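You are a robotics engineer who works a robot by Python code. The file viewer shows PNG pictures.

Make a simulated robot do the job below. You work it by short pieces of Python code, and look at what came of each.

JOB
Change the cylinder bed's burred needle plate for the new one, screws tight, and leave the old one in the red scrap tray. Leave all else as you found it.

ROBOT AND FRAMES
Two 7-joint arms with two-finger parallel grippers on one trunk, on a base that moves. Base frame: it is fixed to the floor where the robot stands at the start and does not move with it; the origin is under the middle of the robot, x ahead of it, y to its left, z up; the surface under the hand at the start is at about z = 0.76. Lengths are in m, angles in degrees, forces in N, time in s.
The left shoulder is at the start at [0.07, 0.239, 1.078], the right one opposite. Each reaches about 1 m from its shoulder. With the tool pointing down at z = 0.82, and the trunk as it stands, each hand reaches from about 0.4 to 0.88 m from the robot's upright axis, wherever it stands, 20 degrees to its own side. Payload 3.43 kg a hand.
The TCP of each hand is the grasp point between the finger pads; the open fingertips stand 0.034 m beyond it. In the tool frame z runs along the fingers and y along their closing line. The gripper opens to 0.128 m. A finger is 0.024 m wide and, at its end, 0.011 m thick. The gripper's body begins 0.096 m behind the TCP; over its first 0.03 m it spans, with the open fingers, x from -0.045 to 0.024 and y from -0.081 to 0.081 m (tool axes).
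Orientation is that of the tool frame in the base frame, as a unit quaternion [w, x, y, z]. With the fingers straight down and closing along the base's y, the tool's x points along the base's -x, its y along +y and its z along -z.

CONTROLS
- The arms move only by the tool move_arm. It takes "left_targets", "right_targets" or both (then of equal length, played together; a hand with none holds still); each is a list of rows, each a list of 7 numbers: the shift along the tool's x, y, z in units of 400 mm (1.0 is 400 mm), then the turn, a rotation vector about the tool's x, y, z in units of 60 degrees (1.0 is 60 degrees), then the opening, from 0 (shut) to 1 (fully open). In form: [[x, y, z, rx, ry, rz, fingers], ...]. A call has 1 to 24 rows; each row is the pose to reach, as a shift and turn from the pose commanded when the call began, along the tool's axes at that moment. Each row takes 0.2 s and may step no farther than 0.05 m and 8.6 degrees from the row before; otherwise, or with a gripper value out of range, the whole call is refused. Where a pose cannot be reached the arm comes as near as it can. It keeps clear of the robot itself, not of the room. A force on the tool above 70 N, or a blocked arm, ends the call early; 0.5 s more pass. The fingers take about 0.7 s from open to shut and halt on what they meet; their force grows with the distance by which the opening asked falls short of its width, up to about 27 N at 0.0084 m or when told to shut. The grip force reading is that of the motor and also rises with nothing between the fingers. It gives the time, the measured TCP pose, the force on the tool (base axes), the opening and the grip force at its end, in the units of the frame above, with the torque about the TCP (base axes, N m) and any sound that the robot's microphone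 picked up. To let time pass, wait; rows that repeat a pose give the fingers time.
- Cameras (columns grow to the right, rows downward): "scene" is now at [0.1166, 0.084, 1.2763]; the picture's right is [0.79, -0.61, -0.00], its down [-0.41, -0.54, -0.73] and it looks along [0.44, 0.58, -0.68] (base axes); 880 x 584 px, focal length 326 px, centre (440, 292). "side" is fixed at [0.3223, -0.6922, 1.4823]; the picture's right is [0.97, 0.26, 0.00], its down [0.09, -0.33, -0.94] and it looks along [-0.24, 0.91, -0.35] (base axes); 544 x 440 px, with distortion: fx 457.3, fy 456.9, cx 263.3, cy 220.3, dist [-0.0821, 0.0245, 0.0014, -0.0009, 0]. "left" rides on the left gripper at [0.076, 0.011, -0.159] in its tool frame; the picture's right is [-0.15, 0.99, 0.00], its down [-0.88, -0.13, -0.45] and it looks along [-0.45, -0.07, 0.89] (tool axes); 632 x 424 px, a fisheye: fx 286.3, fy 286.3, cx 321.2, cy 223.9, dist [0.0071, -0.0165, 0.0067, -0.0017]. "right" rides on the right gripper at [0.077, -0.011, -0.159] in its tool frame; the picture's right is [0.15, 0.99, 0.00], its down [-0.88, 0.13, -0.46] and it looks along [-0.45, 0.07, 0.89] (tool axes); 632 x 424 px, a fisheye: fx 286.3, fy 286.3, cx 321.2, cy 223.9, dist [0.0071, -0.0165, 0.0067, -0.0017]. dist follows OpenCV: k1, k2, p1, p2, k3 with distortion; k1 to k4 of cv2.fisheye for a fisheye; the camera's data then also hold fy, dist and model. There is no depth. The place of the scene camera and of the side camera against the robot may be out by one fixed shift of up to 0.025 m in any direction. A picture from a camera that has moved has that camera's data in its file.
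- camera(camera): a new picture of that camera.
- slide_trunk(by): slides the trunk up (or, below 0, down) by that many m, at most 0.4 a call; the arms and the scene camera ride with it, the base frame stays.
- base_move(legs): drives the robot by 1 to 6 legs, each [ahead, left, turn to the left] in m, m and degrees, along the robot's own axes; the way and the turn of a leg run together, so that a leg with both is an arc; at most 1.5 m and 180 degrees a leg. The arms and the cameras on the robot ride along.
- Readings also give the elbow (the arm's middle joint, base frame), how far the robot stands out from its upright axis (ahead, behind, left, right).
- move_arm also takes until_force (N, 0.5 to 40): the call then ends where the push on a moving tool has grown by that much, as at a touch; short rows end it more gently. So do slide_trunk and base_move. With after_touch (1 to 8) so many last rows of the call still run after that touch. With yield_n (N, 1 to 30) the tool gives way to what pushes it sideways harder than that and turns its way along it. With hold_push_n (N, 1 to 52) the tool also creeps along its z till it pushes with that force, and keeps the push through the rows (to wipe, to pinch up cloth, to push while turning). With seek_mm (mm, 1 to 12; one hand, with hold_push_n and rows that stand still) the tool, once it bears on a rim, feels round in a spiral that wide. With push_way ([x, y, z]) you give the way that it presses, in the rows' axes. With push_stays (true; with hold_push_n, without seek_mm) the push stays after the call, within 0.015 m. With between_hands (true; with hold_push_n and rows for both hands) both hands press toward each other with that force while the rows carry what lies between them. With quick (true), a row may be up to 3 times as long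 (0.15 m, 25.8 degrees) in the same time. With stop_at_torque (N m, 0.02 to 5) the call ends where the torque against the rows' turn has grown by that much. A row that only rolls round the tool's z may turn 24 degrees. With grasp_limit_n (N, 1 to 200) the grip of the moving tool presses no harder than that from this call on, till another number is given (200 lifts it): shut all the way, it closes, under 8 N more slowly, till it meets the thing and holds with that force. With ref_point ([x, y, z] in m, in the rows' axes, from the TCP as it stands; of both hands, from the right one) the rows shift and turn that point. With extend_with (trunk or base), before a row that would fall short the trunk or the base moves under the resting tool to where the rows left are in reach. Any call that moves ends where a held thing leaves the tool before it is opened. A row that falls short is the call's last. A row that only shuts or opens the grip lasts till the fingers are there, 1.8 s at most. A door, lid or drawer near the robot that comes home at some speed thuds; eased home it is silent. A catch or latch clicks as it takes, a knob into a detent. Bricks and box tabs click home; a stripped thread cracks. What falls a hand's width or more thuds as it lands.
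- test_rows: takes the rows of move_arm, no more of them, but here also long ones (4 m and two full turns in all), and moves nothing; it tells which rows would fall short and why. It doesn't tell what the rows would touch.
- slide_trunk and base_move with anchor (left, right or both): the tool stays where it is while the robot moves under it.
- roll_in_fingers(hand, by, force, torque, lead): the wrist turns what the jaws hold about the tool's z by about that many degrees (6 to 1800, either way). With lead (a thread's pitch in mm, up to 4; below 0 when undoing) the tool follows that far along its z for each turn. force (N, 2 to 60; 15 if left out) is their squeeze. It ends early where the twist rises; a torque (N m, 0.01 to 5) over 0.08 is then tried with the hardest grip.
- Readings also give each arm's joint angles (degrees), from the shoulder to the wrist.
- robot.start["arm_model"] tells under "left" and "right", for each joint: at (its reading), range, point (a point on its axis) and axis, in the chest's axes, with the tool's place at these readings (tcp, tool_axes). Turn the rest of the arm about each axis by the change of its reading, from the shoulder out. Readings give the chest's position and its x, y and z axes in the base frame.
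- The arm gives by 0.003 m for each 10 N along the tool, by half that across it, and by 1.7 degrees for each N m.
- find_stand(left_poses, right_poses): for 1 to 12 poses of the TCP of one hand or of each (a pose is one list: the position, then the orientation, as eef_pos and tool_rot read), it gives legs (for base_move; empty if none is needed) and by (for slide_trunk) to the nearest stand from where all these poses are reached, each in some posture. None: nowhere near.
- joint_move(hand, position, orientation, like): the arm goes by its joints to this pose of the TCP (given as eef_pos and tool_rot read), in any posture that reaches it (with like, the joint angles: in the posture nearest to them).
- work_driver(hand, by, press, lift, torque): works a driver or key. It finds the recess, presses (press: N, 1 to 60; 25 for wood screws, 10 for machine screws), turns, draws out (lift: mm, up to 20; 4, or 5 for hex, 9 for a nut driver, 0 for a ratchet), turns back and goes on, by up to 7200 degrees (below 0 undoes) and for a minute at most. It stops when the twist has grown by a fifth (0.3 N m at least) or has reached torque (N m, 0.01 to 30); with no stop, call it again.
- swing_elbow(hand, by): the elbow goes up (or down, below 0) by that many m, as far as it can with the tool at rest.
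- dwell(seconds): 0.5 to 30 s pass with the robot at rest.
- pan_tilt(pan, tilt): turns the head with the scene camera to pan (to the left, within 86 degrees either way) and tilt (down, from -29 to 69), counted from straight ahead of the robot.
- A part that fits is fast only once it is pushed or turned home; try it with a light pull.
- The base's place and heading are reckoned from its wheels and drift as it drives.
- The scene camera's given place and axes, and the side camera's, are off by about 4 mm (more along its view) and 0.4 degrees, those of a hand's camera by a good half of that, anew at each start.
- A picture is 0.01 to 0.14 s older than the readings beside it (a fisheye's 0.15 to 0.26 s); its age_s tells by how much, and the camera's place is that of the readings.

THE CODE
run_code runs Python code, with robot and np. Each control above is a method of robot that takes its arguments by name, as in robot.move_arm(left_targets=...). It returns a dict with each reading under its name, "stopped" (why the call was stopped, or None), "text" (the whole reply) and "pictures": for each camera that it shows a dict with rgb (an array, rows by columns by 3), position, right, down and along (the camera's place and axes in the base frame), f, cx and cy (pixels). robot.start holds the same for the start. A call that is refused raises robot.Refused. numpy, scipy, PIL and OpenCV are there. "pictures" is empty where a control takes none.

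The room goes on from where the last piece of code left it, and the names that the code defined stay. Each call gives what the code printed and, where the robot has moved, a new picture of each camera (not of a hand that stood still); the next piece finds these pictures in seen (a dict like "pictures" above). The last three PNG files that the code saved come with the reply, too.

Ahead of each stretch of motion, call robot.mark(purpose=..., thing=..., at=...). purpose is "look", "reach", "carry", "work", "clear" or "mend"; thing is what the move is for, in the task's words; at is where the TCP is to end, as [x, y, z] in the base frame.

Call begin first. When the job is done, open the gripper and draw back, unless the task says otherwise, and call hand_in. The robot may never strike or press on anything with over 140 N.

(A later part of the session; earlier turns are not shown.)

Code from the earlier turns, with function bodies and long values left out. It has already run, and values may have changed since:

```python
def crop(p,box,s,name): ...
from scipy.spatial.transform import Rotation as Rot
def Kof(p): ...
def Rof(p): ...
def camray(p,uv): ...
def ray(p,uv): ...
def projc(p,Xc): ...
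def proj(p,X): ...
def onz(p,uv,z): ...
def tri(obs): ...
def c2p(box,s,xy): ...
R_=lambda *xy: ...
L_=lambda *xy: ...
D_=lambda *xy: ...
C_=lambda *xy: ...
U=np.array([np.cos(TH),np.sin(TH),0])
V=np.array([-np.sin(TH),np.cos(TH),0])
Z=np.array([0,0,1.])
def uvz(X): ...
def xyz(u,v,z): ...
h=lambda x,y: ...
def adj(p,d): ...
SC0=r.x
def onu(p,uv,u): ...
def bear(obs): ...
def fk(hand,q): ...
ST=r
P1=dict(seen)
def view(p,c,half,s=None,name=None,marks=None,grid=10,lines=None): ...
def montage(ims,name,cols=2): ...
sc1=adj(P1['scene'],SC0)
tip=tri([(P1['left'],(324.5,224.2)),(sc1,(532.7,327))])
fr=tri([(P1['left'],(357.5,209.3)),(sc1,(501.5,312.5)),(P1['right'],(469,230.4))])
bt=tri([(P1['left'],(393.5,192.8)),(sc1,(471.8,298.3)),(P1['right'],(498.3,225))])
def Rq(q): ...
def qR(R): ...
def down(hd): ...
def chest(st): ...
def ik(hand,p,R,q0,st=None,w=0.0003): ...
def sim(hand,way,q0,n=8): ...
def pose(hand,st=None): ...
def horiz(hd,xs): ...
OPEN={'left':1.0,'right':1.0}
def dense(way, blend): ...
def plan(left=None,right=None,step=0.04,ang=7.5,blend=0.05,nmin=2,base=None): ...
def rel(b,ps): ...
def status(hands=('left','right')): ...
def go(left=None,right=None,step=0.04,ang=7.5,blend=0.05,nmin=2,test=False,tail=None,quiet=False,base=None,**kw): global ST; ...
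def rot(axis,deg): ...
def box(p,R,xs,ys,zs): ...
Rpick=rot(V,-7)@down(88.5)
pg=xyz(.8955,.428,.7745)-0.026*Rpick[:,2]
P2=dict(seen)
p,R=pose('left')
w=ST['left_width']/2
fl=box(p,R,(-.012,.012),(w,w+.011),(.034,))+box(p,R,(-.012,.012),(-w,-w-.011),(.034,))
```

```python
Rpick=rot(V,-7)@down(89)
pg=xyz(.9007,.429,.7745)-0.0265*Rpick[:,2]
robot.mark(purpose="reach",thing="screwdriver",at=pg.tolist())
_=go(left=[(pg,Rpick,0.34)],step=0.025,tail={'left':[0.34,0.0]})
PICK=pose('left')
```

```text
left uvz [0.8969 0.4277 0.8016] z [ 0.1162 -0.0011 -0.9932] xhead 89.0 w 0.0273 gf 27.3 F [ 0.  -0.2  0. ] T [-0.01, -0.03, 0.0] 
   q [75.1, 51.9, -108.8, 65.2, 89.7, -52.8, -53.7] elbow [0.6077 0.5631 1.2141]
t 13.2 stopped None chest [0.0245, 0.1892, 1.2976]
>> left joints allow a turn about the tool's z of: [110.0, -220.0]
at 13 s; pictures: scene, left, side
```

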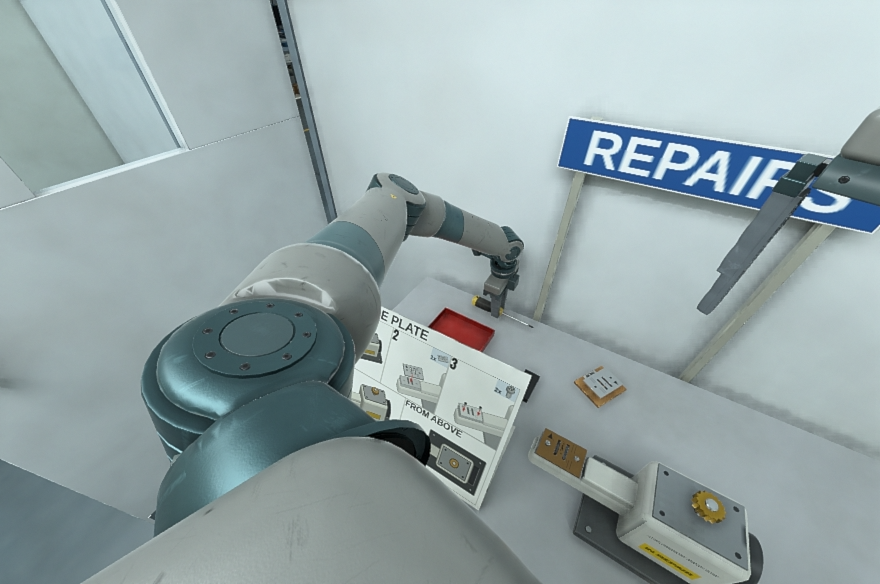

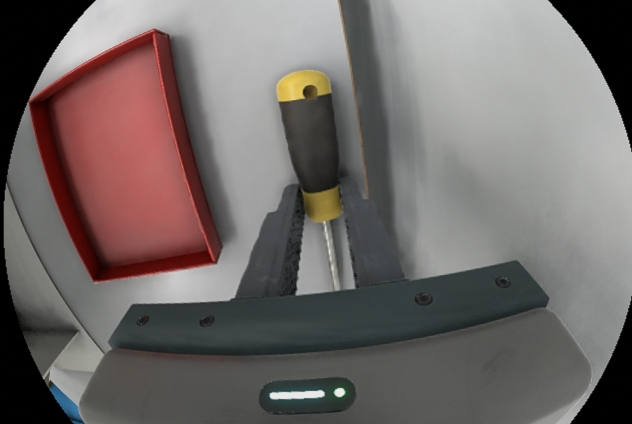

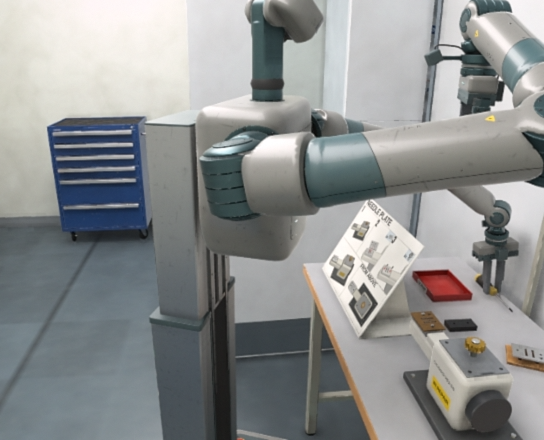

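```python
P3=dict(seen); ST3=ST
def handover(hd,pitch,roll,pos,sgn):
    a,b=np.radians(hd),np.radians(pitch); hv=np.cos(a)*U+np.sin(a)*V
    d=np.cos(b)*hv-np.sin(b)*Z; z=rot(d,roll)@(-np.sin(b)*hv-np.cos(b)*Z); x=-d
    RL=np.c_[x,np.cross(z,x),z]; pL=pos-0.027*z
    xr=sgn*RL[:,1]; RR=np.c_[xr,np.cross(d,xr),d]; pR=pos-0.052*d
    return pL,RL,pR,RR
def quiet_sim(hand,way,q0,n=5):
    q=np.array(q0,float);em=0;m6=999
    for (p0,R0),(p1,R1) in zip(way[:-1],way[1:]):
        rv=Rot.from_matrix(R0.T@R1).as_rotvec()
        for t in np.linspace(0,1,n+1)[1:]:
            q,e,J=ik(hand,p0+(p1-p0)*t,R0@Rot.from_rotvec(rv*t).as_matrix(),q); em=max(em,e); m6=min(m6,abs(q[5]))
    return q,em,m6,J
qa=quiet_sim('left',[pose('left'),(xyz(.78,.38,1.05),down(110))],ST['left_joint angles'])[0]
for hd in (20,45):
  for pitch in (30,45):
    for roll in (-20,0,20):
        pL,RL,pR,RR=handover(hd,pitch,roll,xyz(.66,.12,1.10),1)
        q,e,m6,J=quiet_sim('left',[(xyz(.78,.38,1.05),down(110)),(pL,RL)],qa)
        print(hd,pitch,roll,'L',q.round(),'%.2f'%e,round(m6),uvz(J[3]).round(2),'z',uvz(RL[:,2]).round(2))
        for sgn in (1,-1):
            pL,RL,pR,RR=handover(hd,pitch,roll,xyz(.66,.12,1.10),sgn)
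            an=np.degrees(Rot.from_matrix(pose('right')[1].T@RR).magnitude())
            if an>110: continue
            q,e,m6,J=quiet_sim('right',[pose('right'),(pR-.1*RR[:,2],RR)],ST['right_joint angles']); q2=ik('right',pR,RR,q)[0]
            print('        R',sgn,q.round(),q2.round(),'%.2f'%e,round(m6),round(an),uvz(J[3]).round(2))
```

```text
20 30 -20 L [ 103.   52. -106.  105.  127.  -62.   89.] 0.00 62 [0.62 0.56 1.35] z [-0.32 -0.48 -0.81]
        R 1 [  68.   13.  -69.  144. -150.  100.  -45.] [  63.   13.  -74.  132. -160.   87.  -50.] 0.18 98 66 [ 0.41 -0.29  1.15]
20 30 0 L [ 104.   39. -107.   92.  131.  -82.   87.] 0.00 82 [0.65 0.47 1.37] z [-0.47 -0.17 -0.87]
        R 1 [  65.   12.  -66.  144. -151.  102.  -29.] [  61.   12.  -71.  132. -160.   88.  -33.] 0.18 97 76 [ 0.41 -0.28  1.13]
20 30 20 L [ 103.   26. -111.   78.  133. -100.   83.] 0.00 90 [0.66 0.38 1.37] z [-0.56  0.16 -0.81]
        R 1 [  62.   11.  -63.  144. -152.  103.  -12.] [  58.   11.  -69.  132. -161.   89.  -16.] 0.18 95 89 [ 0.4  -0.27  1.11]
20 45 -20 L [  98.   51. -106.   96.  143.  -67.   78.] 0.00 67 [0.62 0.55 1.33] z [-0.51 -0.55 -0.66]
        R 1 [  83.   12.  -68.  135. -125.   98.  -39.] [  77.   10.  -76.  124. -136.   89.  -45.] 0.00 98 53 [ 0.44 -0.29  1.26]
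20 45 0 L [  99.   38. -108.   82.  144.  -87.   77.] 0.00 87 [0.65 0.46 1.35] z [-0.66 -0.24 -0.71]
        R 1 [  82.   12.  -67.  135. -126.  100.  -20.] [  76.   10.  -75.  124. -137.   90.  -26.] 0.00 98 66 [ 0.44 -0.29  1.25]
20 45 20 L [  98.   25. -111.   68.  143. -106.   73.] 0.00 91 [0.66 0.37 1.34] z [-0.74  0.09 -0.66]
        R 1 [  81.   11.  -66.  135. -126.  101.   -1.] [  75.   10.  -74.  124. -137.   91.   -7.] 0.00 97 81 [ 0.44 -0.28  1.24]
45 30 -20 L [ 106.   57. -108.  118.  109.  -49.  125.] 0.00 49 [0.6  0.59 1.36] z [-0.09 -0.57 -0.81]
        R 1 [  58.   30.  -52.  136. -123.   69.  -84.] [  56.   20.  -59.  124. -132.   65.  -88.] 0.00 69 60 [ 0.31 -0.38  1.11]
45 30 0 L [ 106.   46. -109.  102.  128.  -68.  111.] 0.00 68 [0.63 0.52 1.38] z [-0.35 -0.35 -0.87]
        R 1 [  57.   29.  -50.  136. -123.   71.  -66.] [  54.   19.  -57.  124. -132.   67.  -69.] 0.00 71 64 [ 0.31 -0.37  1.1 ]
45 30 20 L [ 104.   34. -111.   84.  138.  -88.  103.] 0.00 88 [0.65 0.44 1.38] z [-0.57 -0.09 -0.81]
        R 1 [  56.   28.  -48.  136. -123.   72.  -47.] [  53.   18.  -55.  124. -132.   68.  -50.] 0.00 72 73 [ 0.31 -0.37  1.09]
45 45 -20 L [ 103.   60. -111.  112.  131.  -43.  105.] 0.00 43 [0.59 0.61 1.34] z [-0.23 -0.71 -0.66]
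        R 1 [  74.   22.  -56.  127. -110.   82.  -80.] [  68.   16.  -63.  119. -121.   77.  -84.] 0.00 82 45 [ 0.38 -0.35  1.2 ]
45 45 0 L [ 102.   49. -110.   96.  142.  -67.   97.] 0.00 67 [0.63 0.54 1.35] z [-0.5  -0.5  -0.71]
        R 1 [  73.   22.  -56.  127. -110.   83.  -60.] [  68.   16.  -63.  119. -121.   77.  -64.] 0.00 83 51 [ 0.39 -0.35  1.2 ]
45 45 20 L [ 100.   36. -111.   78.  148.  -90.   91.] 0.00 90 [0.66 0.45 1.35] z [-0.71 -0.23 -0.66]
        R 1 [  73.   22.  -55.  127. -111.   83.  -40.] [  68.   15.  -63.  119. -121.   78.  -44.] 0.00 83 62 [ 0.39 -0.35  1.2 ]
at 13 s; pictures: none, as the robot has not moved
```

```python
pL,RL,pR,RR=handover(35,45,-15,xyz(.66,.12,1.10),1); HO=(pL,RL,pR,RR)
Lw=[(PICK[0]-0.07*PICK[1][:,2],PICK[1],0.0),(xyz(.79,.33,1.04),down(125),0.0),(pL,RL,0.0)]
Rw=[(pR-0.10*RR[:,2],RR,0.45)]
out=go(left=Lw,right=Rw,test=True,blend=.08)
dm=9
for (a,Ra,_),(b,Rb,_) in zip(out['left'],out['right']):
    A=np.array([a+Ra@[x,0,.027] for x in np.linspace(-.12,.09,8)]+[a+Ra@[x,y,z] for x,y,z in [(.09,0,-.17),(0,.07,-.1),(0,-.07,-.1)]])
    Bq=np.array([b+Rb@[0,y,z] for y in(-.06,0,.06) for z in (.034,-.1)]+[b+Rb@[.09,0,-.17]])
    dm=min(dm,np.linalg.norm(A[:,None]-Bq,axis=2).min())
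    print(uvz(A[0]).round(2),uvz(A[7]).round(2),uvz(A[8]).round(2))
print(dm)
t=robot.test_rows(**{k+'_targets':rel(pose(k),out[k][::2]) for k in out})
if 'every row' in t['text'] and dm>.025:
    robot.mark(purpose="carry",thing="screwdriver",at=pL.tolist())
    _=go(left=Lw,right=Rw,blend=.08)
```

```text
23 rows; every row is in reach
[0.9  0.31 0.79] [0.9  0.52 0.79] [0.88 0.52 0.99]
[0.89 0.31 0.83] [0.89 0.52 0.83] [0.87 0.52 1.02]
[0.89 0.3  0.86] [0.87 0.5  0.86] [0.85 0.5  1.06]
[0.88 0.28 0.89] [0.85 0.49 0.89] [0.83 0.49 1.09]
[0.88 0.27 0.92] [0.82 0.47 0.92] [0.81 0.47 1.12]
[0.87 0.25 0.95] [0.79 0.45 0.95] [0.78 0.45 1.15]
[0.87 0.24 0.98] [0.77 0.43 0.98] [0.76 0.43 1.18]
[0.86 0.23 1.  ] [0.74 0.4  1.  ] [0.75 0.4  1.2 ]
[0.86 0.23 1.01] [0.72 0.38 1.02] [0.74 0.39 1.21]
[0.86 0.22 1.01] [0.7  0.36 1.03] [0.73 0.37 1.22]
[0.86 0.22 1.01] [0.69 0.34 1.04] [0.72 0.35 1.23]
[0.85 0.21 1.02] [0.67 0.31 1.05] [0.72 0.33 1.24]
[0.85 0.21 1.02] [0.66 0.29 1.06] [0.72 0.32 1.25]
[0.84 0.21 1.02] [0.65 0.27 1.07] [0.71 0.3  1.26]
[0.83 0.2  1.01] [0.64 0.24 1.08] [0.71 0.29 1.26]
[0.82 0.2  1.01] [0.63 0.22 1.1 ] [0.71 0.27 1.27]
[0.81 0.2  1.01] [0.62 0.2  1.11] [0.71 0.26 1.27]
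[0.8  0.19 1.01] [0.62 0.17 1.12] [0.7  0.25 1.28]
[0.78 0.19 1.01] [0.61 0.15 1.13] [0.7  0.24 1.28]
[0.77 0.18 1.01] [0.61 0.13 1.14] [0.7  0.23 1.29]
[0.75 0.18 1.01] [0.61 0.11 1.15] [0.69 0.21 1.29]
[0.74 0.17 1.01] [0.61 0.09 1.16] [0.69 0.21 1.3 ]
[0.73 0.17 1.02] [0.61 0.08 1.16] [0.69 0.2  1.3 ]
0.028000000000000014
left uvz [0.6719 0.1354 1.1186] z [-0.4051 -0.6054 -0.6851] xhead -145.2 w 0.0273 gf 27.1 F [-0.3 -0.5 -0.7] T [0.01, 0.02, -0.01] 
   q [98.2, 54.6, -104.1, 103.0, 136.9, -59.2, 94.1] elbow [0.6094 0.5765 1.3301]
right uvz [0.5713 0.0579 1.2066] z [ 0.5733  0.4094 -0.7097] xhead 136.0 w 0.0589 gf 0.0 F [ 0.7 -0.7  0.3] T [0.01, 0.03, 0.01] 
   q [85.1, 23.5, -69.4, 132.7, -115.8, 78.4, -53.2] elbow [ 0.3899 -0.3583  1.2757]
t 19.4 stopped None chest [0.0253, 0.1888, 1.2988]
>> left joints allow a turn about the tool's z of: [280.0, -100.0]
>> right joints allow a turn about the tool's z of: [240.0, -190.0]
at 19 s; pictures: scene, right, left, side
```

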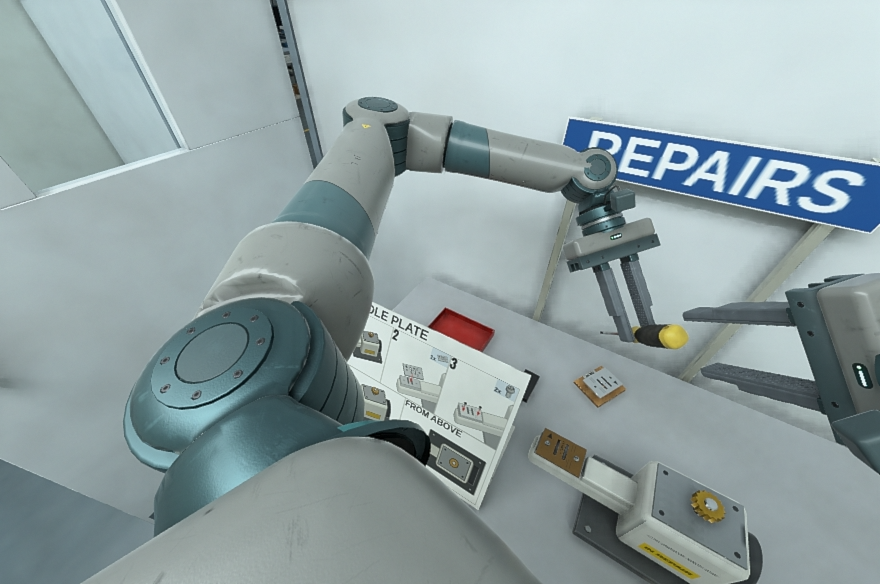

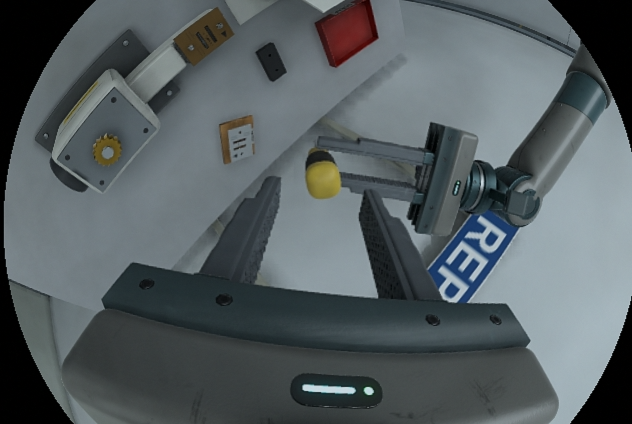

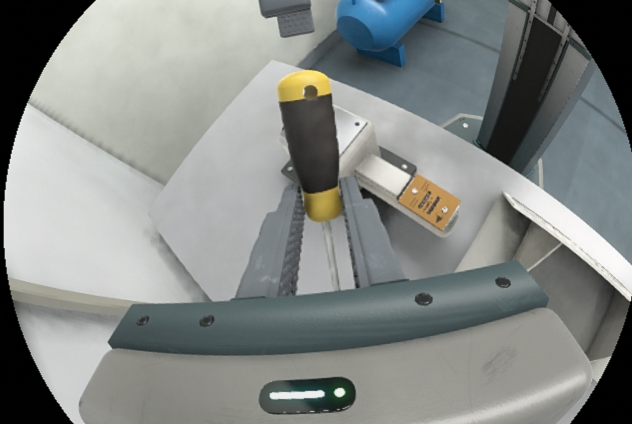

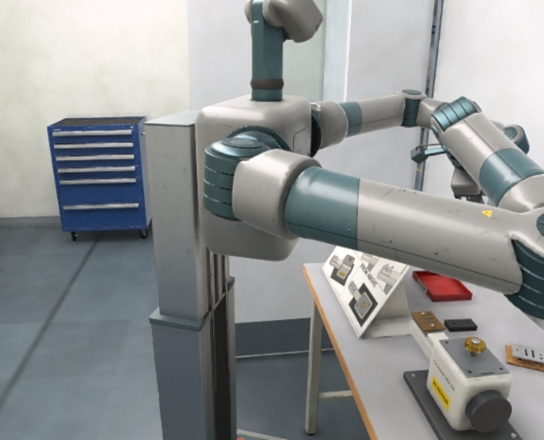

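```python
P4=dict(seen); ST4=ST; sc4=adj(P4['scene'],SC0)
p,R=pose('left'); ax=np.array([p+R@[x,0,.027] for x in (.09,.052,0,-.017,-.117)])
def gam(p,g=0.6): q=dict(p); q['rgb']=(255*(p['rgb']/255.)**g).astype(np.uint8); return q
view(gam(P4['right']),(325,168),(45,45),10,'a.png',marks=proj(P4['right'],ax))
view(gam(sc4,.8),(643,332),(55,30),10,'b.png',marks=proj(sc4,ax))
montage([view(gam(P3['left'],.8),(315,175),(50,115),4),view(gam(P4['left'],.8),(315,175),(50,115),4,marks=proj(P4['left'],ax))],'c.png')
```

```text
a.png origin 280 123 scale 10
b.png origin 588 302 scale 10
at 19 s; pictures: a.png, b.png, c.png
```

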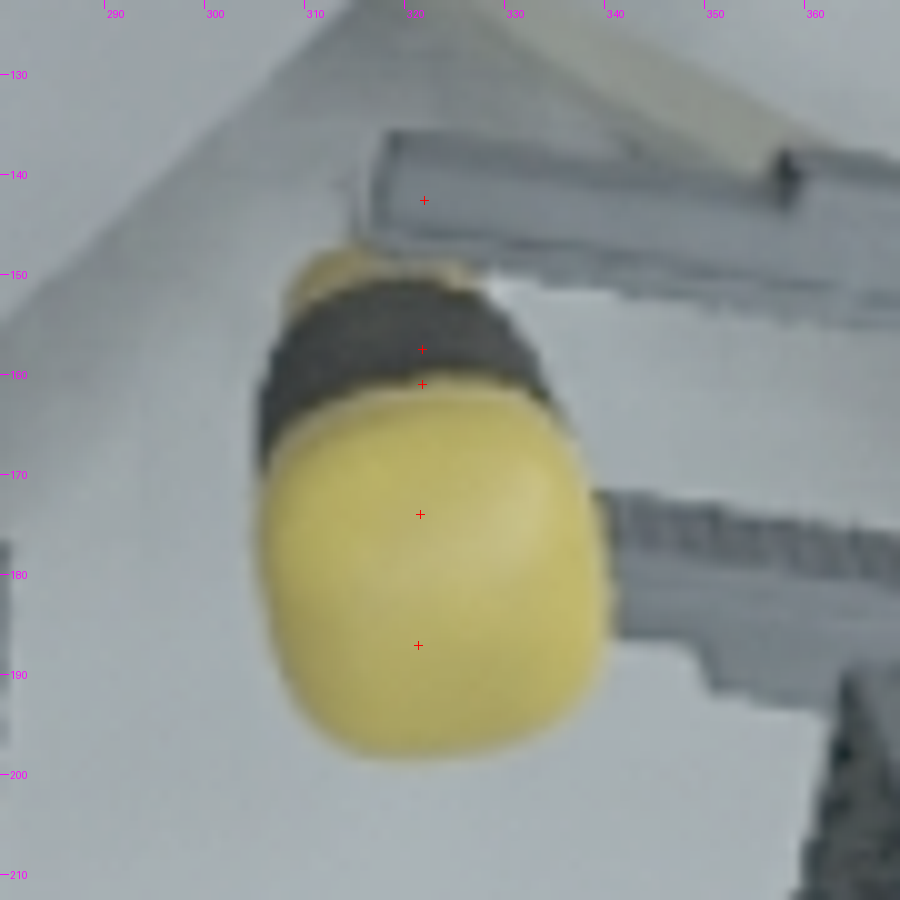

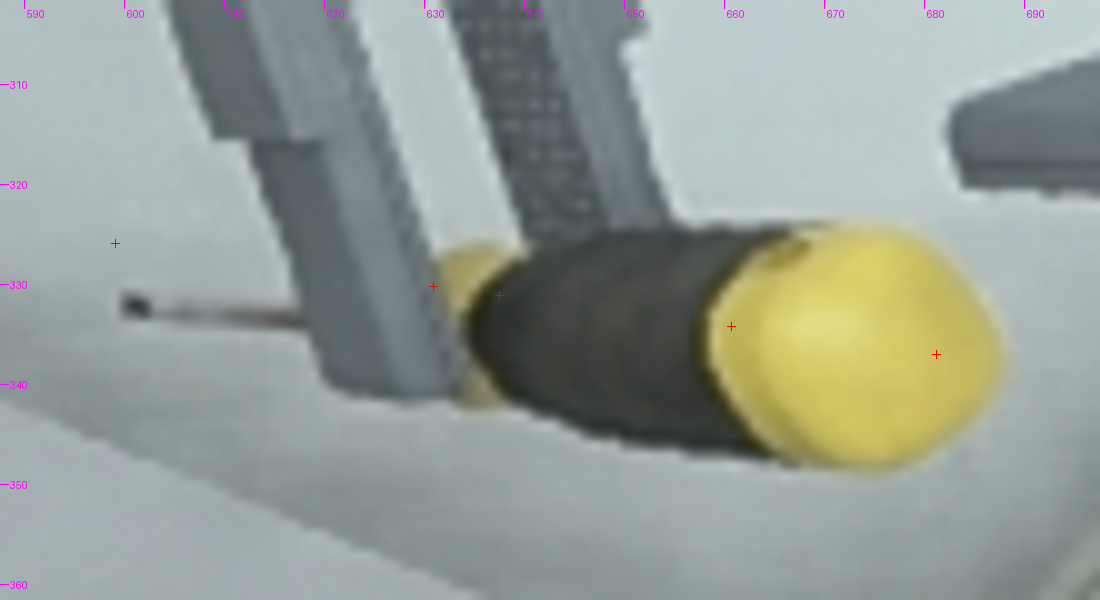

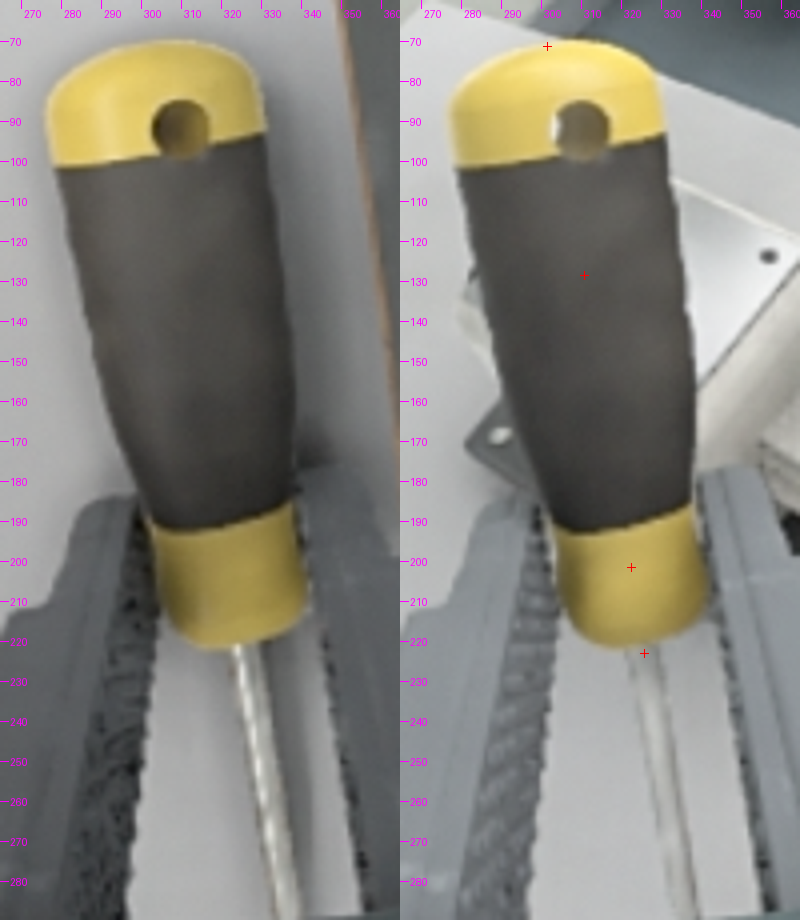

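```python
p,R=pose('left')
def ony(cam,uv,y=0):
    o,d=ray(cam,uv); o=R.T@(o-p); d=R.T@d; return o+d*(y-o[1])/d[1]
for o in [[(sc4,(600.3,332)),(P4['right'],(313.5,139.5))],[(sc4,(673.3,336.3)),(P4['right'],(323,179.5))],[(sc4,(673.3,336.3)),(P4['right'],(323,179.5)),(P4['left'],(304.3,90))]]:
    X,e=tri(o); print(R.T@(X-p),e,[ony(*x) for x in o])
def onx(cam,uv,x):
    o,d=ray(cam,uv); o=R.T@(o-p); d=R.T@d; return o+d*(x-o[0])/d[0]
print('tip',onx(sc4,(600.3,332),-.116),onx(P4['right'],(313.5,139.5),-.116))
print('cap',onx(sc4,(673.3,336.3),.077),onx(P4['right'],(323,179.5),.077))
print('collar',onx(sc4,(635.5,334.2),-.005))
w=ST['left_width']/2+.001
fl=box(p,R,(-.012,.012),(w,w+.011),(.034,-.008))+box(p,R,(-.012,.012),(-w,-w-.011),(.034,-.008))
montage([view(gam(P4['right']),(335,165),(35,35),10,lines=[proj(P4['right'],l) for l in fl]),view(gam(sc4,.8),(630,325),(35,35),10,lines=[proj(sc4,l) for l in fl])],'a.png')
```

```text
[-0.1165  0.0025  0.0396] [array([-0.2,  0.4]), array([0.4, 0.4])] [array([-0.1203,  0.    ,  0.0399]), array([-0.1344,  0.    ,  0.0405])]
[0.0807 0.0036 0.0261] [array([-0.1,  0.1]), array([0.2, 0.2])] [array([0.0758, 0.    , 0.0276]), array([0.0686, 0.    , 0.0257])]
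[0.0774 0.0012 0.0265] [array([-0.2, -0.4]), array([-0.7,  1.6]), array([2.2, 0. ])] [array([0.0758, 0.    , 0.0276]), array([0.0686, 0.    , 0.0257]), array([0.0776, 0.    , 0.0237])]
tip [-0.116   0.0021  0.0388] [-0.116   0.0031  0.0404]
cap [0.077  0.0008 0.0272] [0.077  0.0026 0.0261]
collar [-0.005   0.0018  0.0322]
at 19 s; pictures: a.png
```

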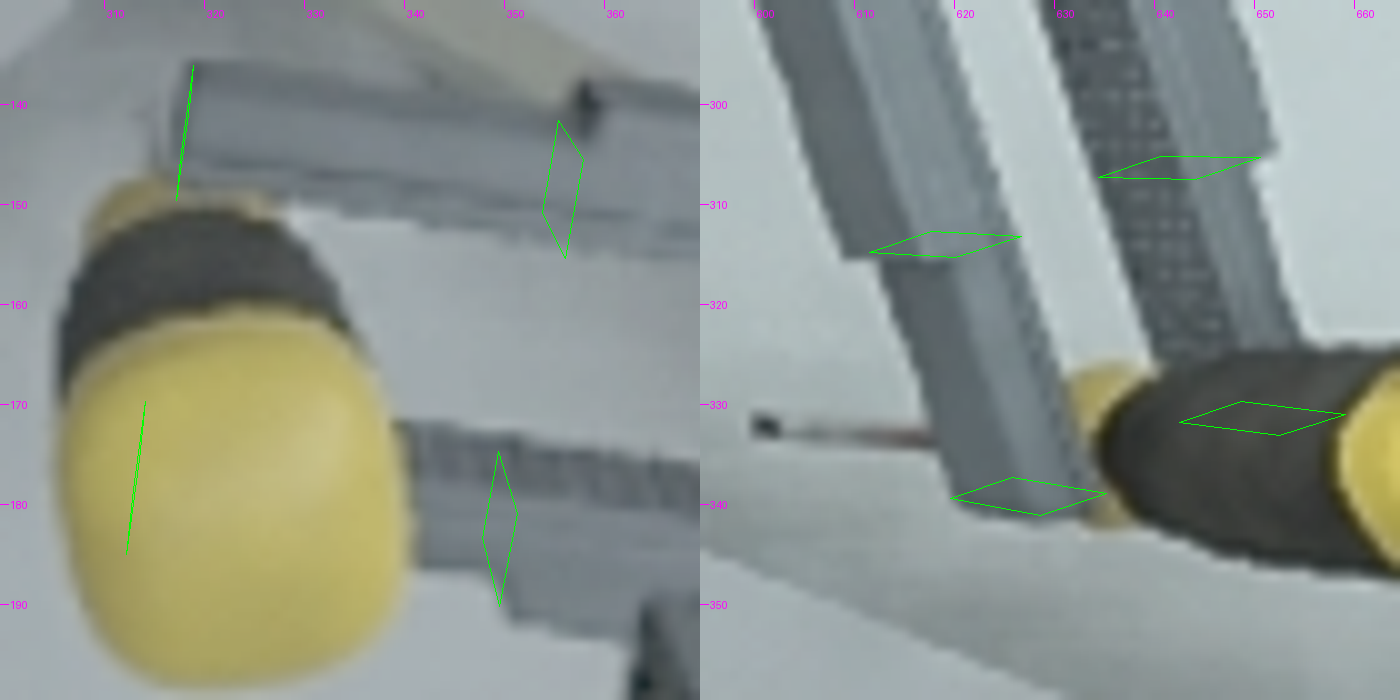

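```python
p,R=pose('left'); d=R@np.array([-1,0,.072]); d/=np.linalg.norm(d); xr=rot(d,-18)@R[:,1]
RR=np.c_[xr,np.cross(d,xr),d]; pR=p+R@[.055,.0007,.0268]
Rw=[(pR-.07*d,RR,.42),(pR,RR,.38)]
out=go(right=Rw,step=.02,blend=.01,test=True)
t=robot.test_rows(right_targets=rel(pose('right'),out['right']))
if 'every row' in t['text']:
    robot.mark(purpose="reach",thing="screwdriver",at=pR.tolist())
    _=go(right=Rw,step=.02,blend=.01); status(['left'])
    p,R=pose('left'); a,A=pose('right'); print(R.T@(a-p),R.T@A)
    view(gam(seen['right']),(320,210),(90,90),5,'a.png') if False else None
    view(gam(ST['pictures']['right']),(320,210),(90,90),5,'a.png',marks=proj(ST['pictures']['right'],[a+A[:,2]*s for s in (-.035,0,.034,.172)]))
    view(gam(ST['pictures']['left']),(315,130),(90,110),4,'b.png')
```

```text
8 rows; every row is in reach
right uvz [0.6284 0.0964 1.1406] z [ 0.554   0.3591 -0.7511] xhead 150.3 w 0.0488 gf 0.0 F [1.  0.1 0.4] T [0.0, 0.01, 0.03] 
   q [83.3, 16.1, -79.2, 121.7, -123.2, 74.5, -72.4] elbow [ 0.424  -0.3127  1.2542]
t 21.4 stopped None chest [0.0255, 0.1892, 1.2988]
>> right joints allow a turn about the tool's z of: [280.0, -180.0]
left uvz [0.672  0.1353 1.1186] z [-0.4035 -0.6054 -0.6861] xhead -145.2 w 0.0273 gf 26.4 F [-1.   0.7 -1.3] T [0.01, 0.0, -0.01] 
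   q [98.2, 54.6, -104.1, 103.1, 136.8, -59.1, 94.2] elbow [0.6094 0.5765 1.3301]
t 21.4 stopped None chest [0.0255, 0.1892, 1.2988]
>> right joints allow a turn about the tool's z of: [280.0, -180.0]
[ 0.0567 -0.0001  0.026 ] [[ 0.0212 -0.0712 -0.9972]
 [ 0.9524  0.3049 -0.0015]
 [ 0.3042 -0.9497  0.0743]]
Traceback (most recent call last):
  File "code20", line 12, in <module>
    view(gam(ST['pictures']['right']),(320,210),(90,90),5,'a.png',marks=proj(ST['pictures']['right'],[a+A[:,2]*s for s in (-.035,0,.034,.172)]))
             ~~~~~~~~~~~~~~^^^^^^^^^
KeyError: 'right'
at 21 s; pictures: scene, right, side
```

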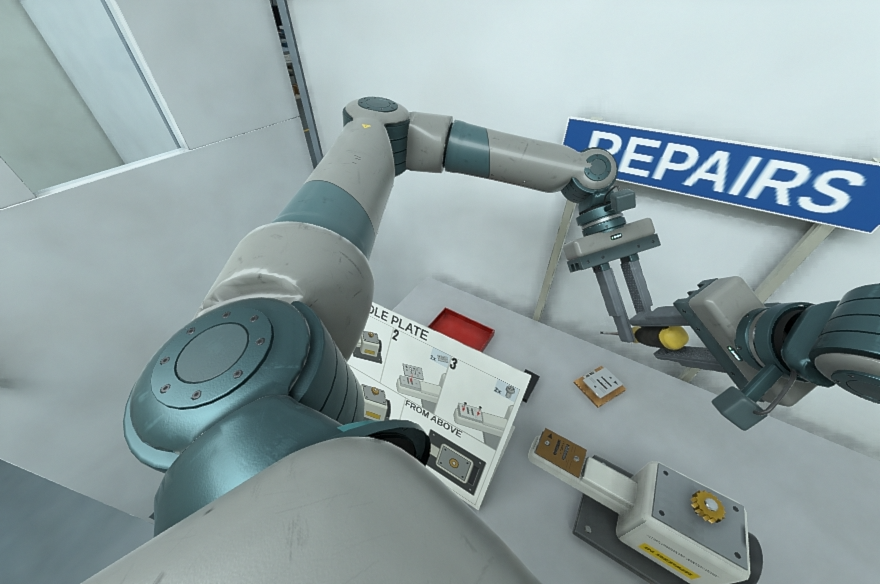

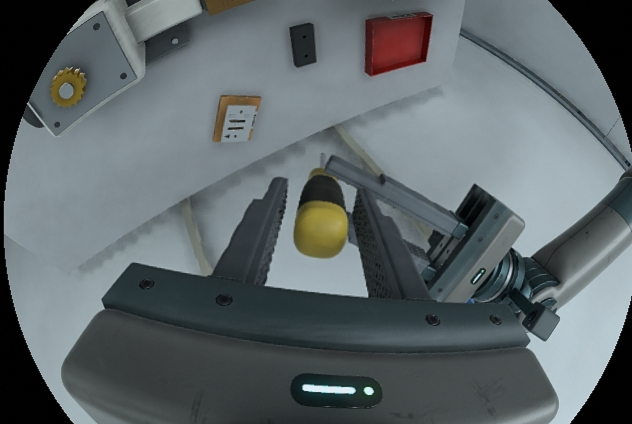

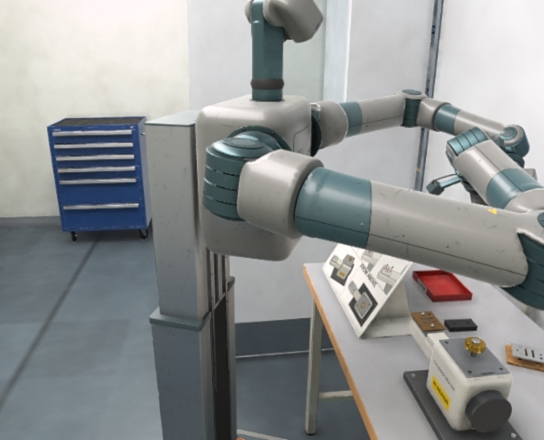

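```python
def cam(k,n=1):
    ps=[robot.camera(camera=k)['pictures'][k] for _ in range(n)]
    q=dict(ps[-1]); q['rgb']=np.mean([x['rgb'] for x in ps],axis=0).round().astype(np.uint8); return q
P5=dict(seen); P5['left']=cam('left'); ST5=ST
view(gam(P5['right']),(320,210),(70,70),6,'a.png',marks=proj(P5['right'],[a+A[:,2]*s for s in (-.034,-.021,0,.034,.073,.173)]))
view(gam(P5['left']),(315,130),(90,110),4,'b.png',marks=proj(P5['left'],[a+A[:,2]*s for s in (-.034,-.021,0,.034,.073,.1)]))
```

```text
a.png origin 250 140 scale 6
b.png origin 225 20 scale 4
at 21 s; pictures: a.png, b.png
```

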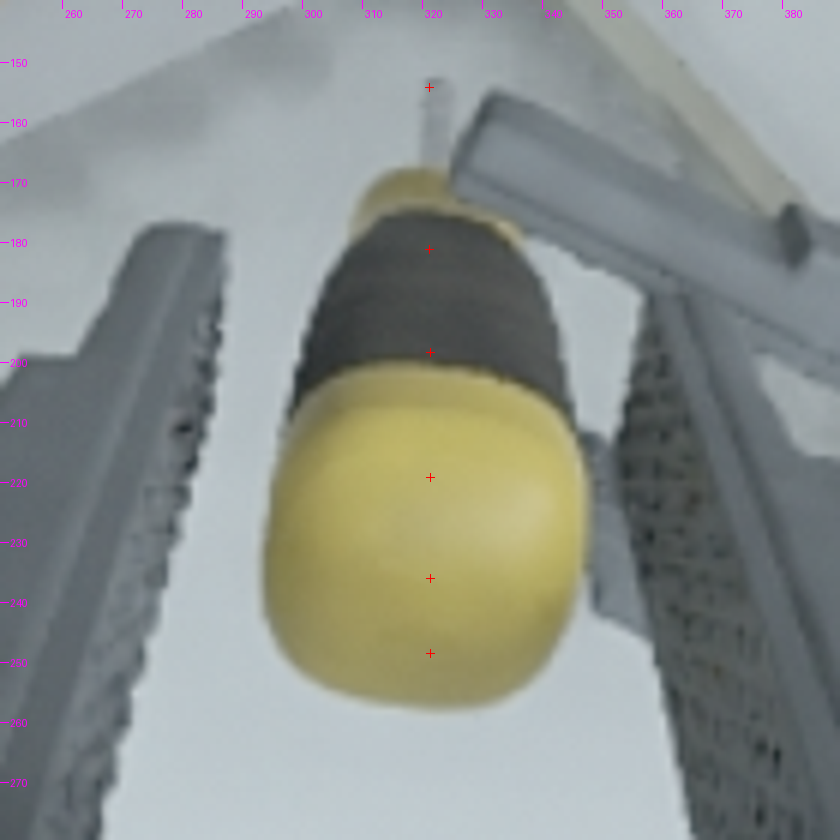

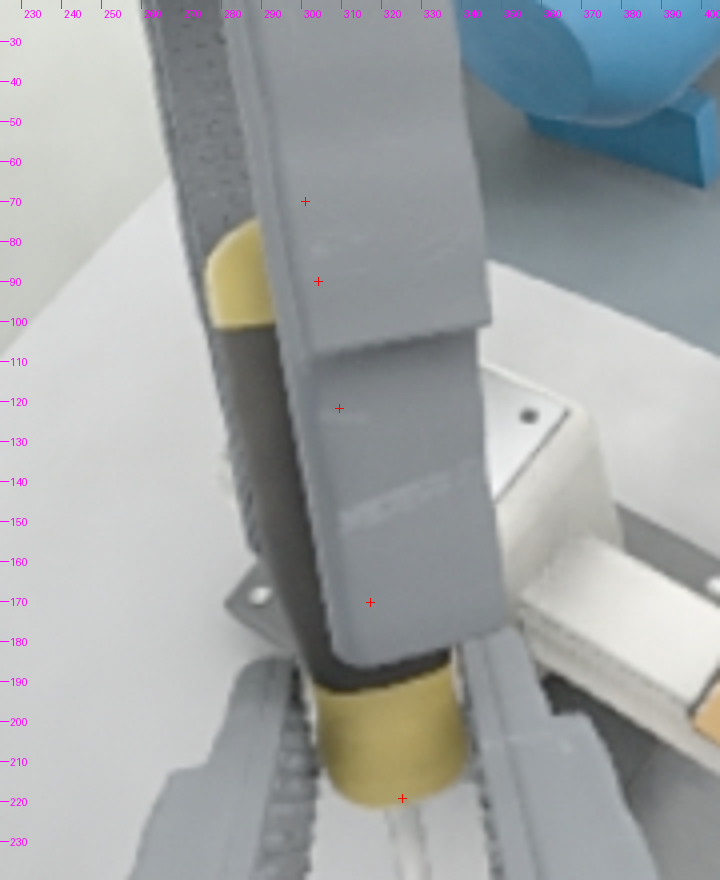

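```python
def grip(hand,g,**kw):
    global ST
    ST=robot.move_arm(**{hand+'_targets':[[0,0,0,0,0,0,g]]},**kw); OPEN[hand]=g; status([hand])
robot.mark(purpose="reach",thing="screwdriver",at=pR.tolist())
grip('right',0.0); status(['left'])
HOL=pose('left'); HOR=pose('right')
if 0.025<ST['right_width']<0.038:
    robot.mark(purpose="clear",thing="screwdriver",at=xyz(.72,.17,.90).tolist())
    grip('left',0.36); status(['right'])
def gridbox(xs,ys,zs,d=.008):
    g=[np.linspace(a,b,max(2,int(abs(b-a)/d)+1)) for a,b in (xs,ys,zs)]
    return np.array(np.meshgrid(*g)).reshape(3,-1).T
def handpts(hand,g,driver=False):
    w=g*.064 if not driver else .016; s=1 if hand=='left' else -1
    L=[gridbox((-.012,.012),(w,w+.014),(-.096,.034)),gridbox((-.012,.012),(-w,-w-.014),(-.096,.034)),gridbox((-.025,.025),(-.068,.068),(-.096,-.145)),gridbox((-.045,-.025),(-.035,.035),(-.096,-.145)),gridbox((.058,.105),(s*.011-.024,s*.011+.024),(-.148,-.20))]
    c=gridbox((-.05,.05),(-.05,.05),(-.145,-.29),.012); L.append(c[np.hypot(c[:,0],c[:,1])<.052])
    if driver: L+=[gridbox((-.016,.016),(-.016,.016),(-.034,.073)),gridbox((-.002,.002),(-.002,.002),(.073,.173))]
    return np.vstack(L)
from scipy.spatial import cKDTree
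B3=np.array([U,V,Z])
cardp=np.array([[.40+.149*t,v,.76+.265*t] for t in np.linspace(0,1,70) for v in np.linspace(.241,.661,90)])
ENV={'card':cKDTree(cardp@B3),'machine':cKDTree(np.vstack([gridbox((.48,.59),(-.16,.012),(.76,.915)),gridbox((.515,.557),(-.075,-.033),(.915,.95))])@B3),
     'sign':cKDTree(np.vstack([gridbox((.925,.94),(-.14,.365),(1.215,1.34)),gridbox((.935,.95),(.3,.325),(.76,1.22)),gridbox((.935,.95),(-.095,-.07),(.76,1.22))])@B3)}
def clear(out,drv='right'):
    n=len(next(iter(out.values()))); res={}
    for i in range(n):
        W={}
        for hd in ('left','right'):
            p,R,g=out[hd][i] if hd in out else (*pose(hd),OPEN[hd]); W[hd]=p+handpts(hd,g,drv==hd)@R.T
            if hd in out:
                for k,t in ENV.items(): res.setdefault(hd+'-'+k,[]).append(t.query(W[hd])[0].min())
        res.setdefault('hands',[]).append(cKDTree(W['left']).query(W['right'])[0].min())
    print({k:(round(float(min(v)),3),int(np.argmin(v))) for k,v in res.items()},'hands',np.round(res['hands'],3))
    return res
LPARK=(xyz(.72,.17,.90),rot(V,15)@down(90))
p,R=pose('left'); a,A=pose('right')
Lw=[(p-.035*R[:,2],R,.36),(xyz(.745,.20,1.08),rot(V,18)@down(150),.25),(*LPARK,.16)]
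Rw=[(a+.03*R[:,2],A,0),(xyz(.535,.118,1.085),down(150),0)]
out=go(left=Lw,right=Rw,test=True,blend=.03); _=clear(out)
```

```text
right uvz [0.6286 0.0964 1.1405] z [ 0.557   0.3553 -0.7507] xhead 150.2 w 0.0295 gf 27.2 F [1.1 0.  0.4] T [0.03, -0.03, -0.01] 
   q [83.3, 16.0, -79.3, 121.6, -123.3, 74.6, -72.3] elbow [ 0.424  -0.3127  1.2542]
t 22.3 stopped None chest [0.0254, 0.1892, 1.2988]
>> right joints allow a turn about the tool's z of: [280.0, -180.0]
left uvz [0.6717 0.1355 1.1184] z [-0.4058 -0.6053 -0.6848] xhead -145.3 w 0.0273 gf 26.8 F [-1.3  0.3 -0.3] T [0.02, -0.03, -0.03] 
   q [98.2, 54.6, -104.1, 103.1, 136.9, -59.2, 94.1] elbow [0.6094 0.5765 1.3301]
t 22.3 stopped None chest [0.0254, 0.1892, 1.2988]
>> right joints allow a turn about the tool's z of: [280.0, -180.0]
left uvz [0.6716 0.135  1.1182] z [-0.4061 -0.6069 -0.6832] xhead -145.2 w 0.046 gf 0.0 F [0.5 0.2 0.3] T [0.04, 0.01, 0.01] 
   q [98.1, 54.5, -104.1, 103.1, 136.9, -59.2, 94.1] elbow [0.6122 0.5771 1.3303]
t 23.5 stopped None chest [0.0254, 0.1892, 1.2988]
>> left joints allow a turn about the tool's z of: [280.0, -100.0]
right uvz [0.6283 0.0967 1.1402] z [ 0.5536  0.3576 -0.7521] xhead 150.3 w 0.0295 gf 26.8 F [-0.5 -0.1  0.2] T [-0.05, 0.02, 0.0] 
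   q [83.3, 16.0, -79.3, 121.6, -123.2, 74.6, -72.4] elbow [ 0.4235 -0.3123  1.2558]
t 23.5 stopped None chest [0.0254, 0.1892, 1.2988]
>> left joints allow a turn about the tool's z of: [280.0, -100.0]
20 rows; every row is in reach
{'left-card': (0.139, 19), 'left-machine': (0.176, 19), 'left-sign': (0.027, 7), 'right-card': (0.095, 19), 'right-machine': (0.103, 19), 'right-sign': (0.256, 0), 'hands': (0.009, 0)} hands [0.009 0.025 0.037 0.047 0.055 0.062 0.069 0.077 0.087 0.097 0.107 0.115 0.119 0.124 0.12  0.119 0.119 0.121 0.124 0.124]
at 24 s; pictures: scene, right, left, side
```

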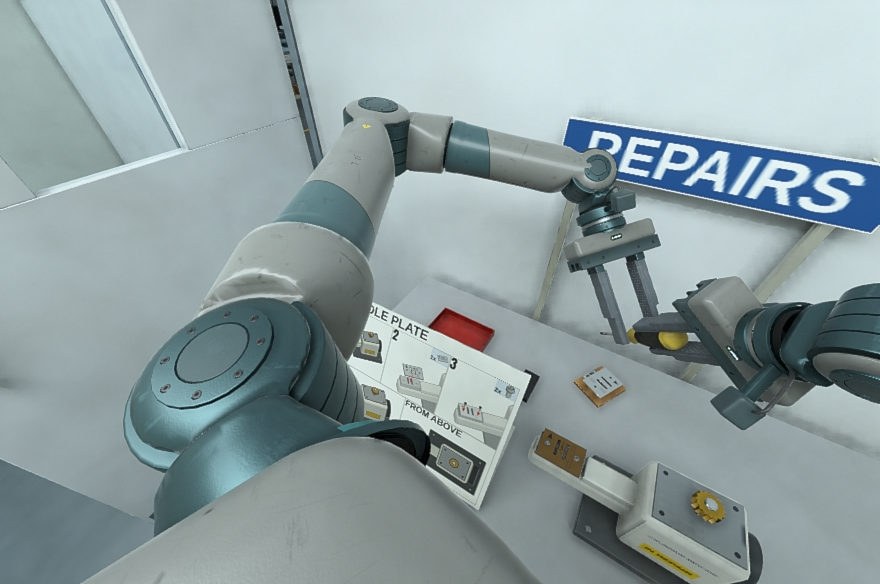

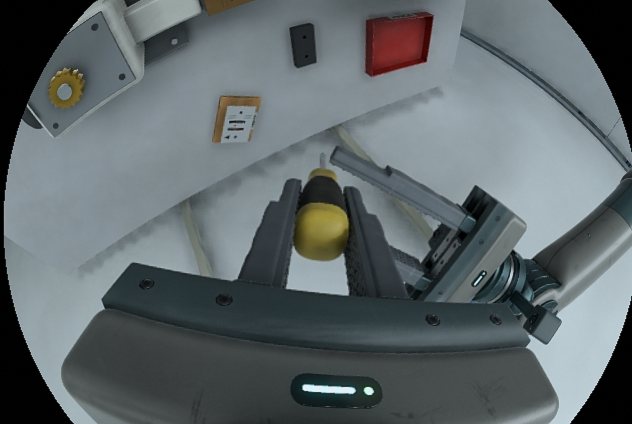

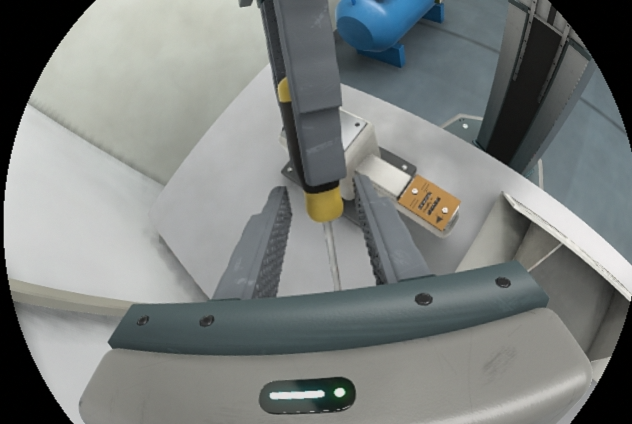

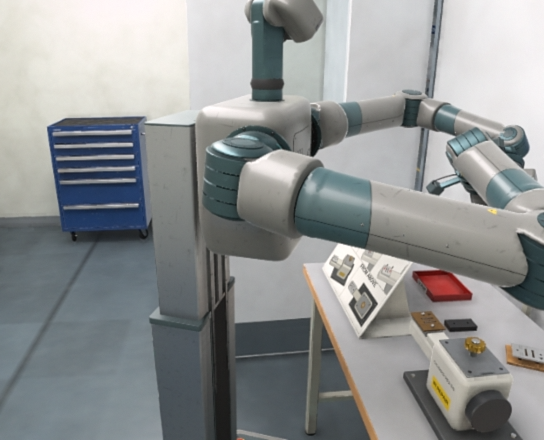

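```python
P6=dict(seen); ST6=ST
LPARK=(xyz(.70,.17,.90),rot(V,15)@down(90))
Lw=[(p-.035*R[:,2],R,.36),(xyz(.71,.21,1.07),rot(V,14)@down(150),.25),(*LPARK,.16)]
Rw=[(a+.03*R[:,2],A,0),(xyz(.533,.117,1.07),down(90),0)]
out=go(left=Lw,right=Rw,test=True,blend=.03); res=clear(out)
if min(res['left-sign'])>.045:
    robot.mark(purpose="carry",thing="screwdriver",at=Rw[-1][0].tolist())
    _=go(left=Lw,right=Rw,blend=.03)
```

```text
21 rows; every row is in reach
{'left-card': (0.119, 19), 'left-machine': (0.165, 20), 'left-sign': (0.053, 5), 'right-card': (0.108, 20), 'right-machine': (0.097, 14), 'right-sign': (0.259, 0), 'hands': (0.009, 0)} hands [0.009 0.027 0.034 0.041 0.045 0.05  0.057 0.066 0.074 0.083 0.09  0.096 0.094 0.092 0.092 0.094 0.096 0.096 0.097 0.099 0.101]
left uvz [0.6977 0.1705 0.8986] z [-0.2606  0.0004 -0.9654] xhead 90.4 w 0.0219 gf 0.1 F [ 0.2 -0.4 -0.2] T [0.0, -0.03, 0.01] 
   q [83.2, 38.9, -105.7, 92.8, 98.5, -74.6, -17.5] elbow [0.6499 0.4669 1.2487]
right uvz [0.5345 0.1177 1.0692] z [ 0.0051 -0.0038 -1.    ] xhead 90.3 w 0.0295 gf 26.6 F [-0.5 -0.9 -0.3] T [0.01, 0.03, -0.03] 
   q [84.2, 1.1, -82.7, 109.0, -93.8, 98.9, -4.2] elbow [ 0.4711 -0.212   1.2569]
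t 28.8 stopped None chest [0.0241, 0.1897, 1.2964]
>> left joints allow a turn about the tool's z of: [150.0, -190.0]
>> right joints allow a turn about the tool's z of: [180.0, -160.0]
at 29 s; pictures: scene, right, left, side
```

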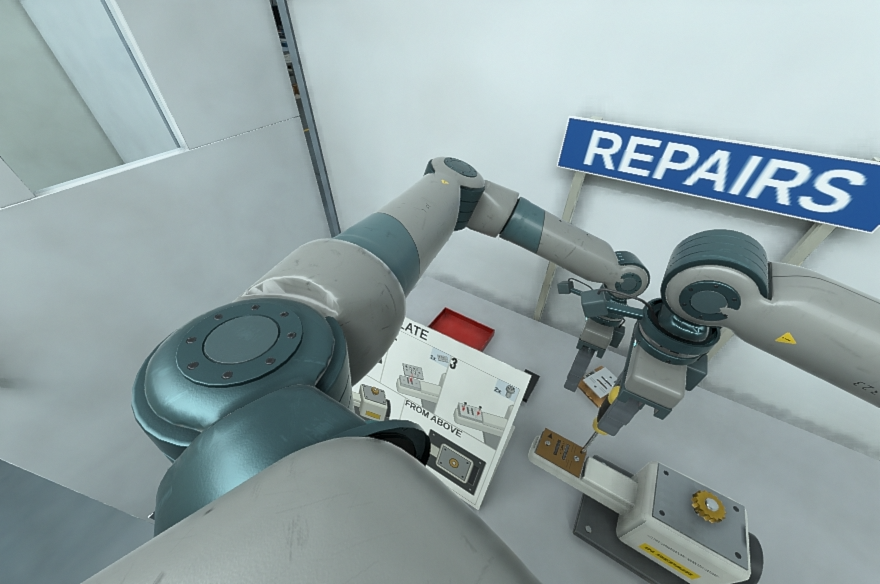

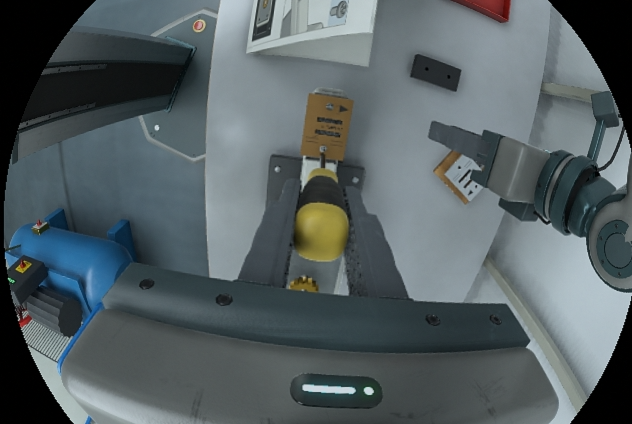

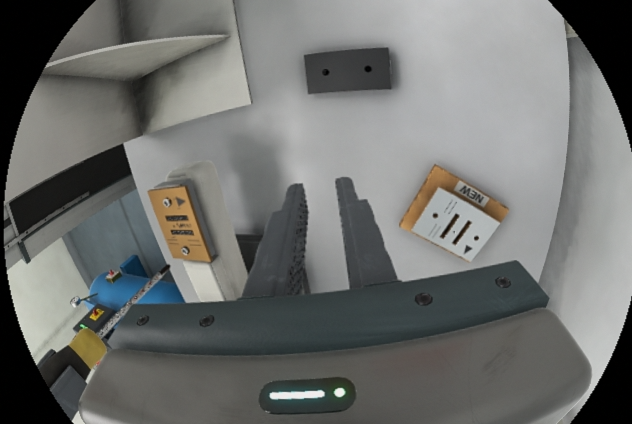

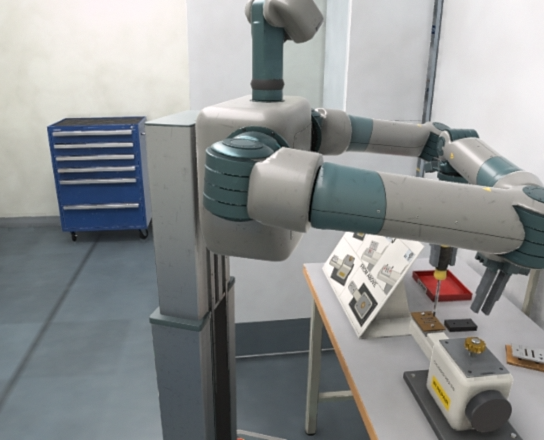

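```python
P7={k:cam(k,4) for k in ('left','right','scene','side')}; ST7=ST
view(P7['left'],(180,232),(45,55),9,'a.png')
view(P7['right'],(328,132),(35,45),11,'b.png')
montage([view(P7['scene'],(568,450),(35,30),10),view(P7['side'],(430,312),(30,30),10)],'c.png')
```

```text
a.png origin 135 177 scale 9
b.png origin 293 87 scale 11
at 29 s; pictures: a.png, b.png, c.png
```

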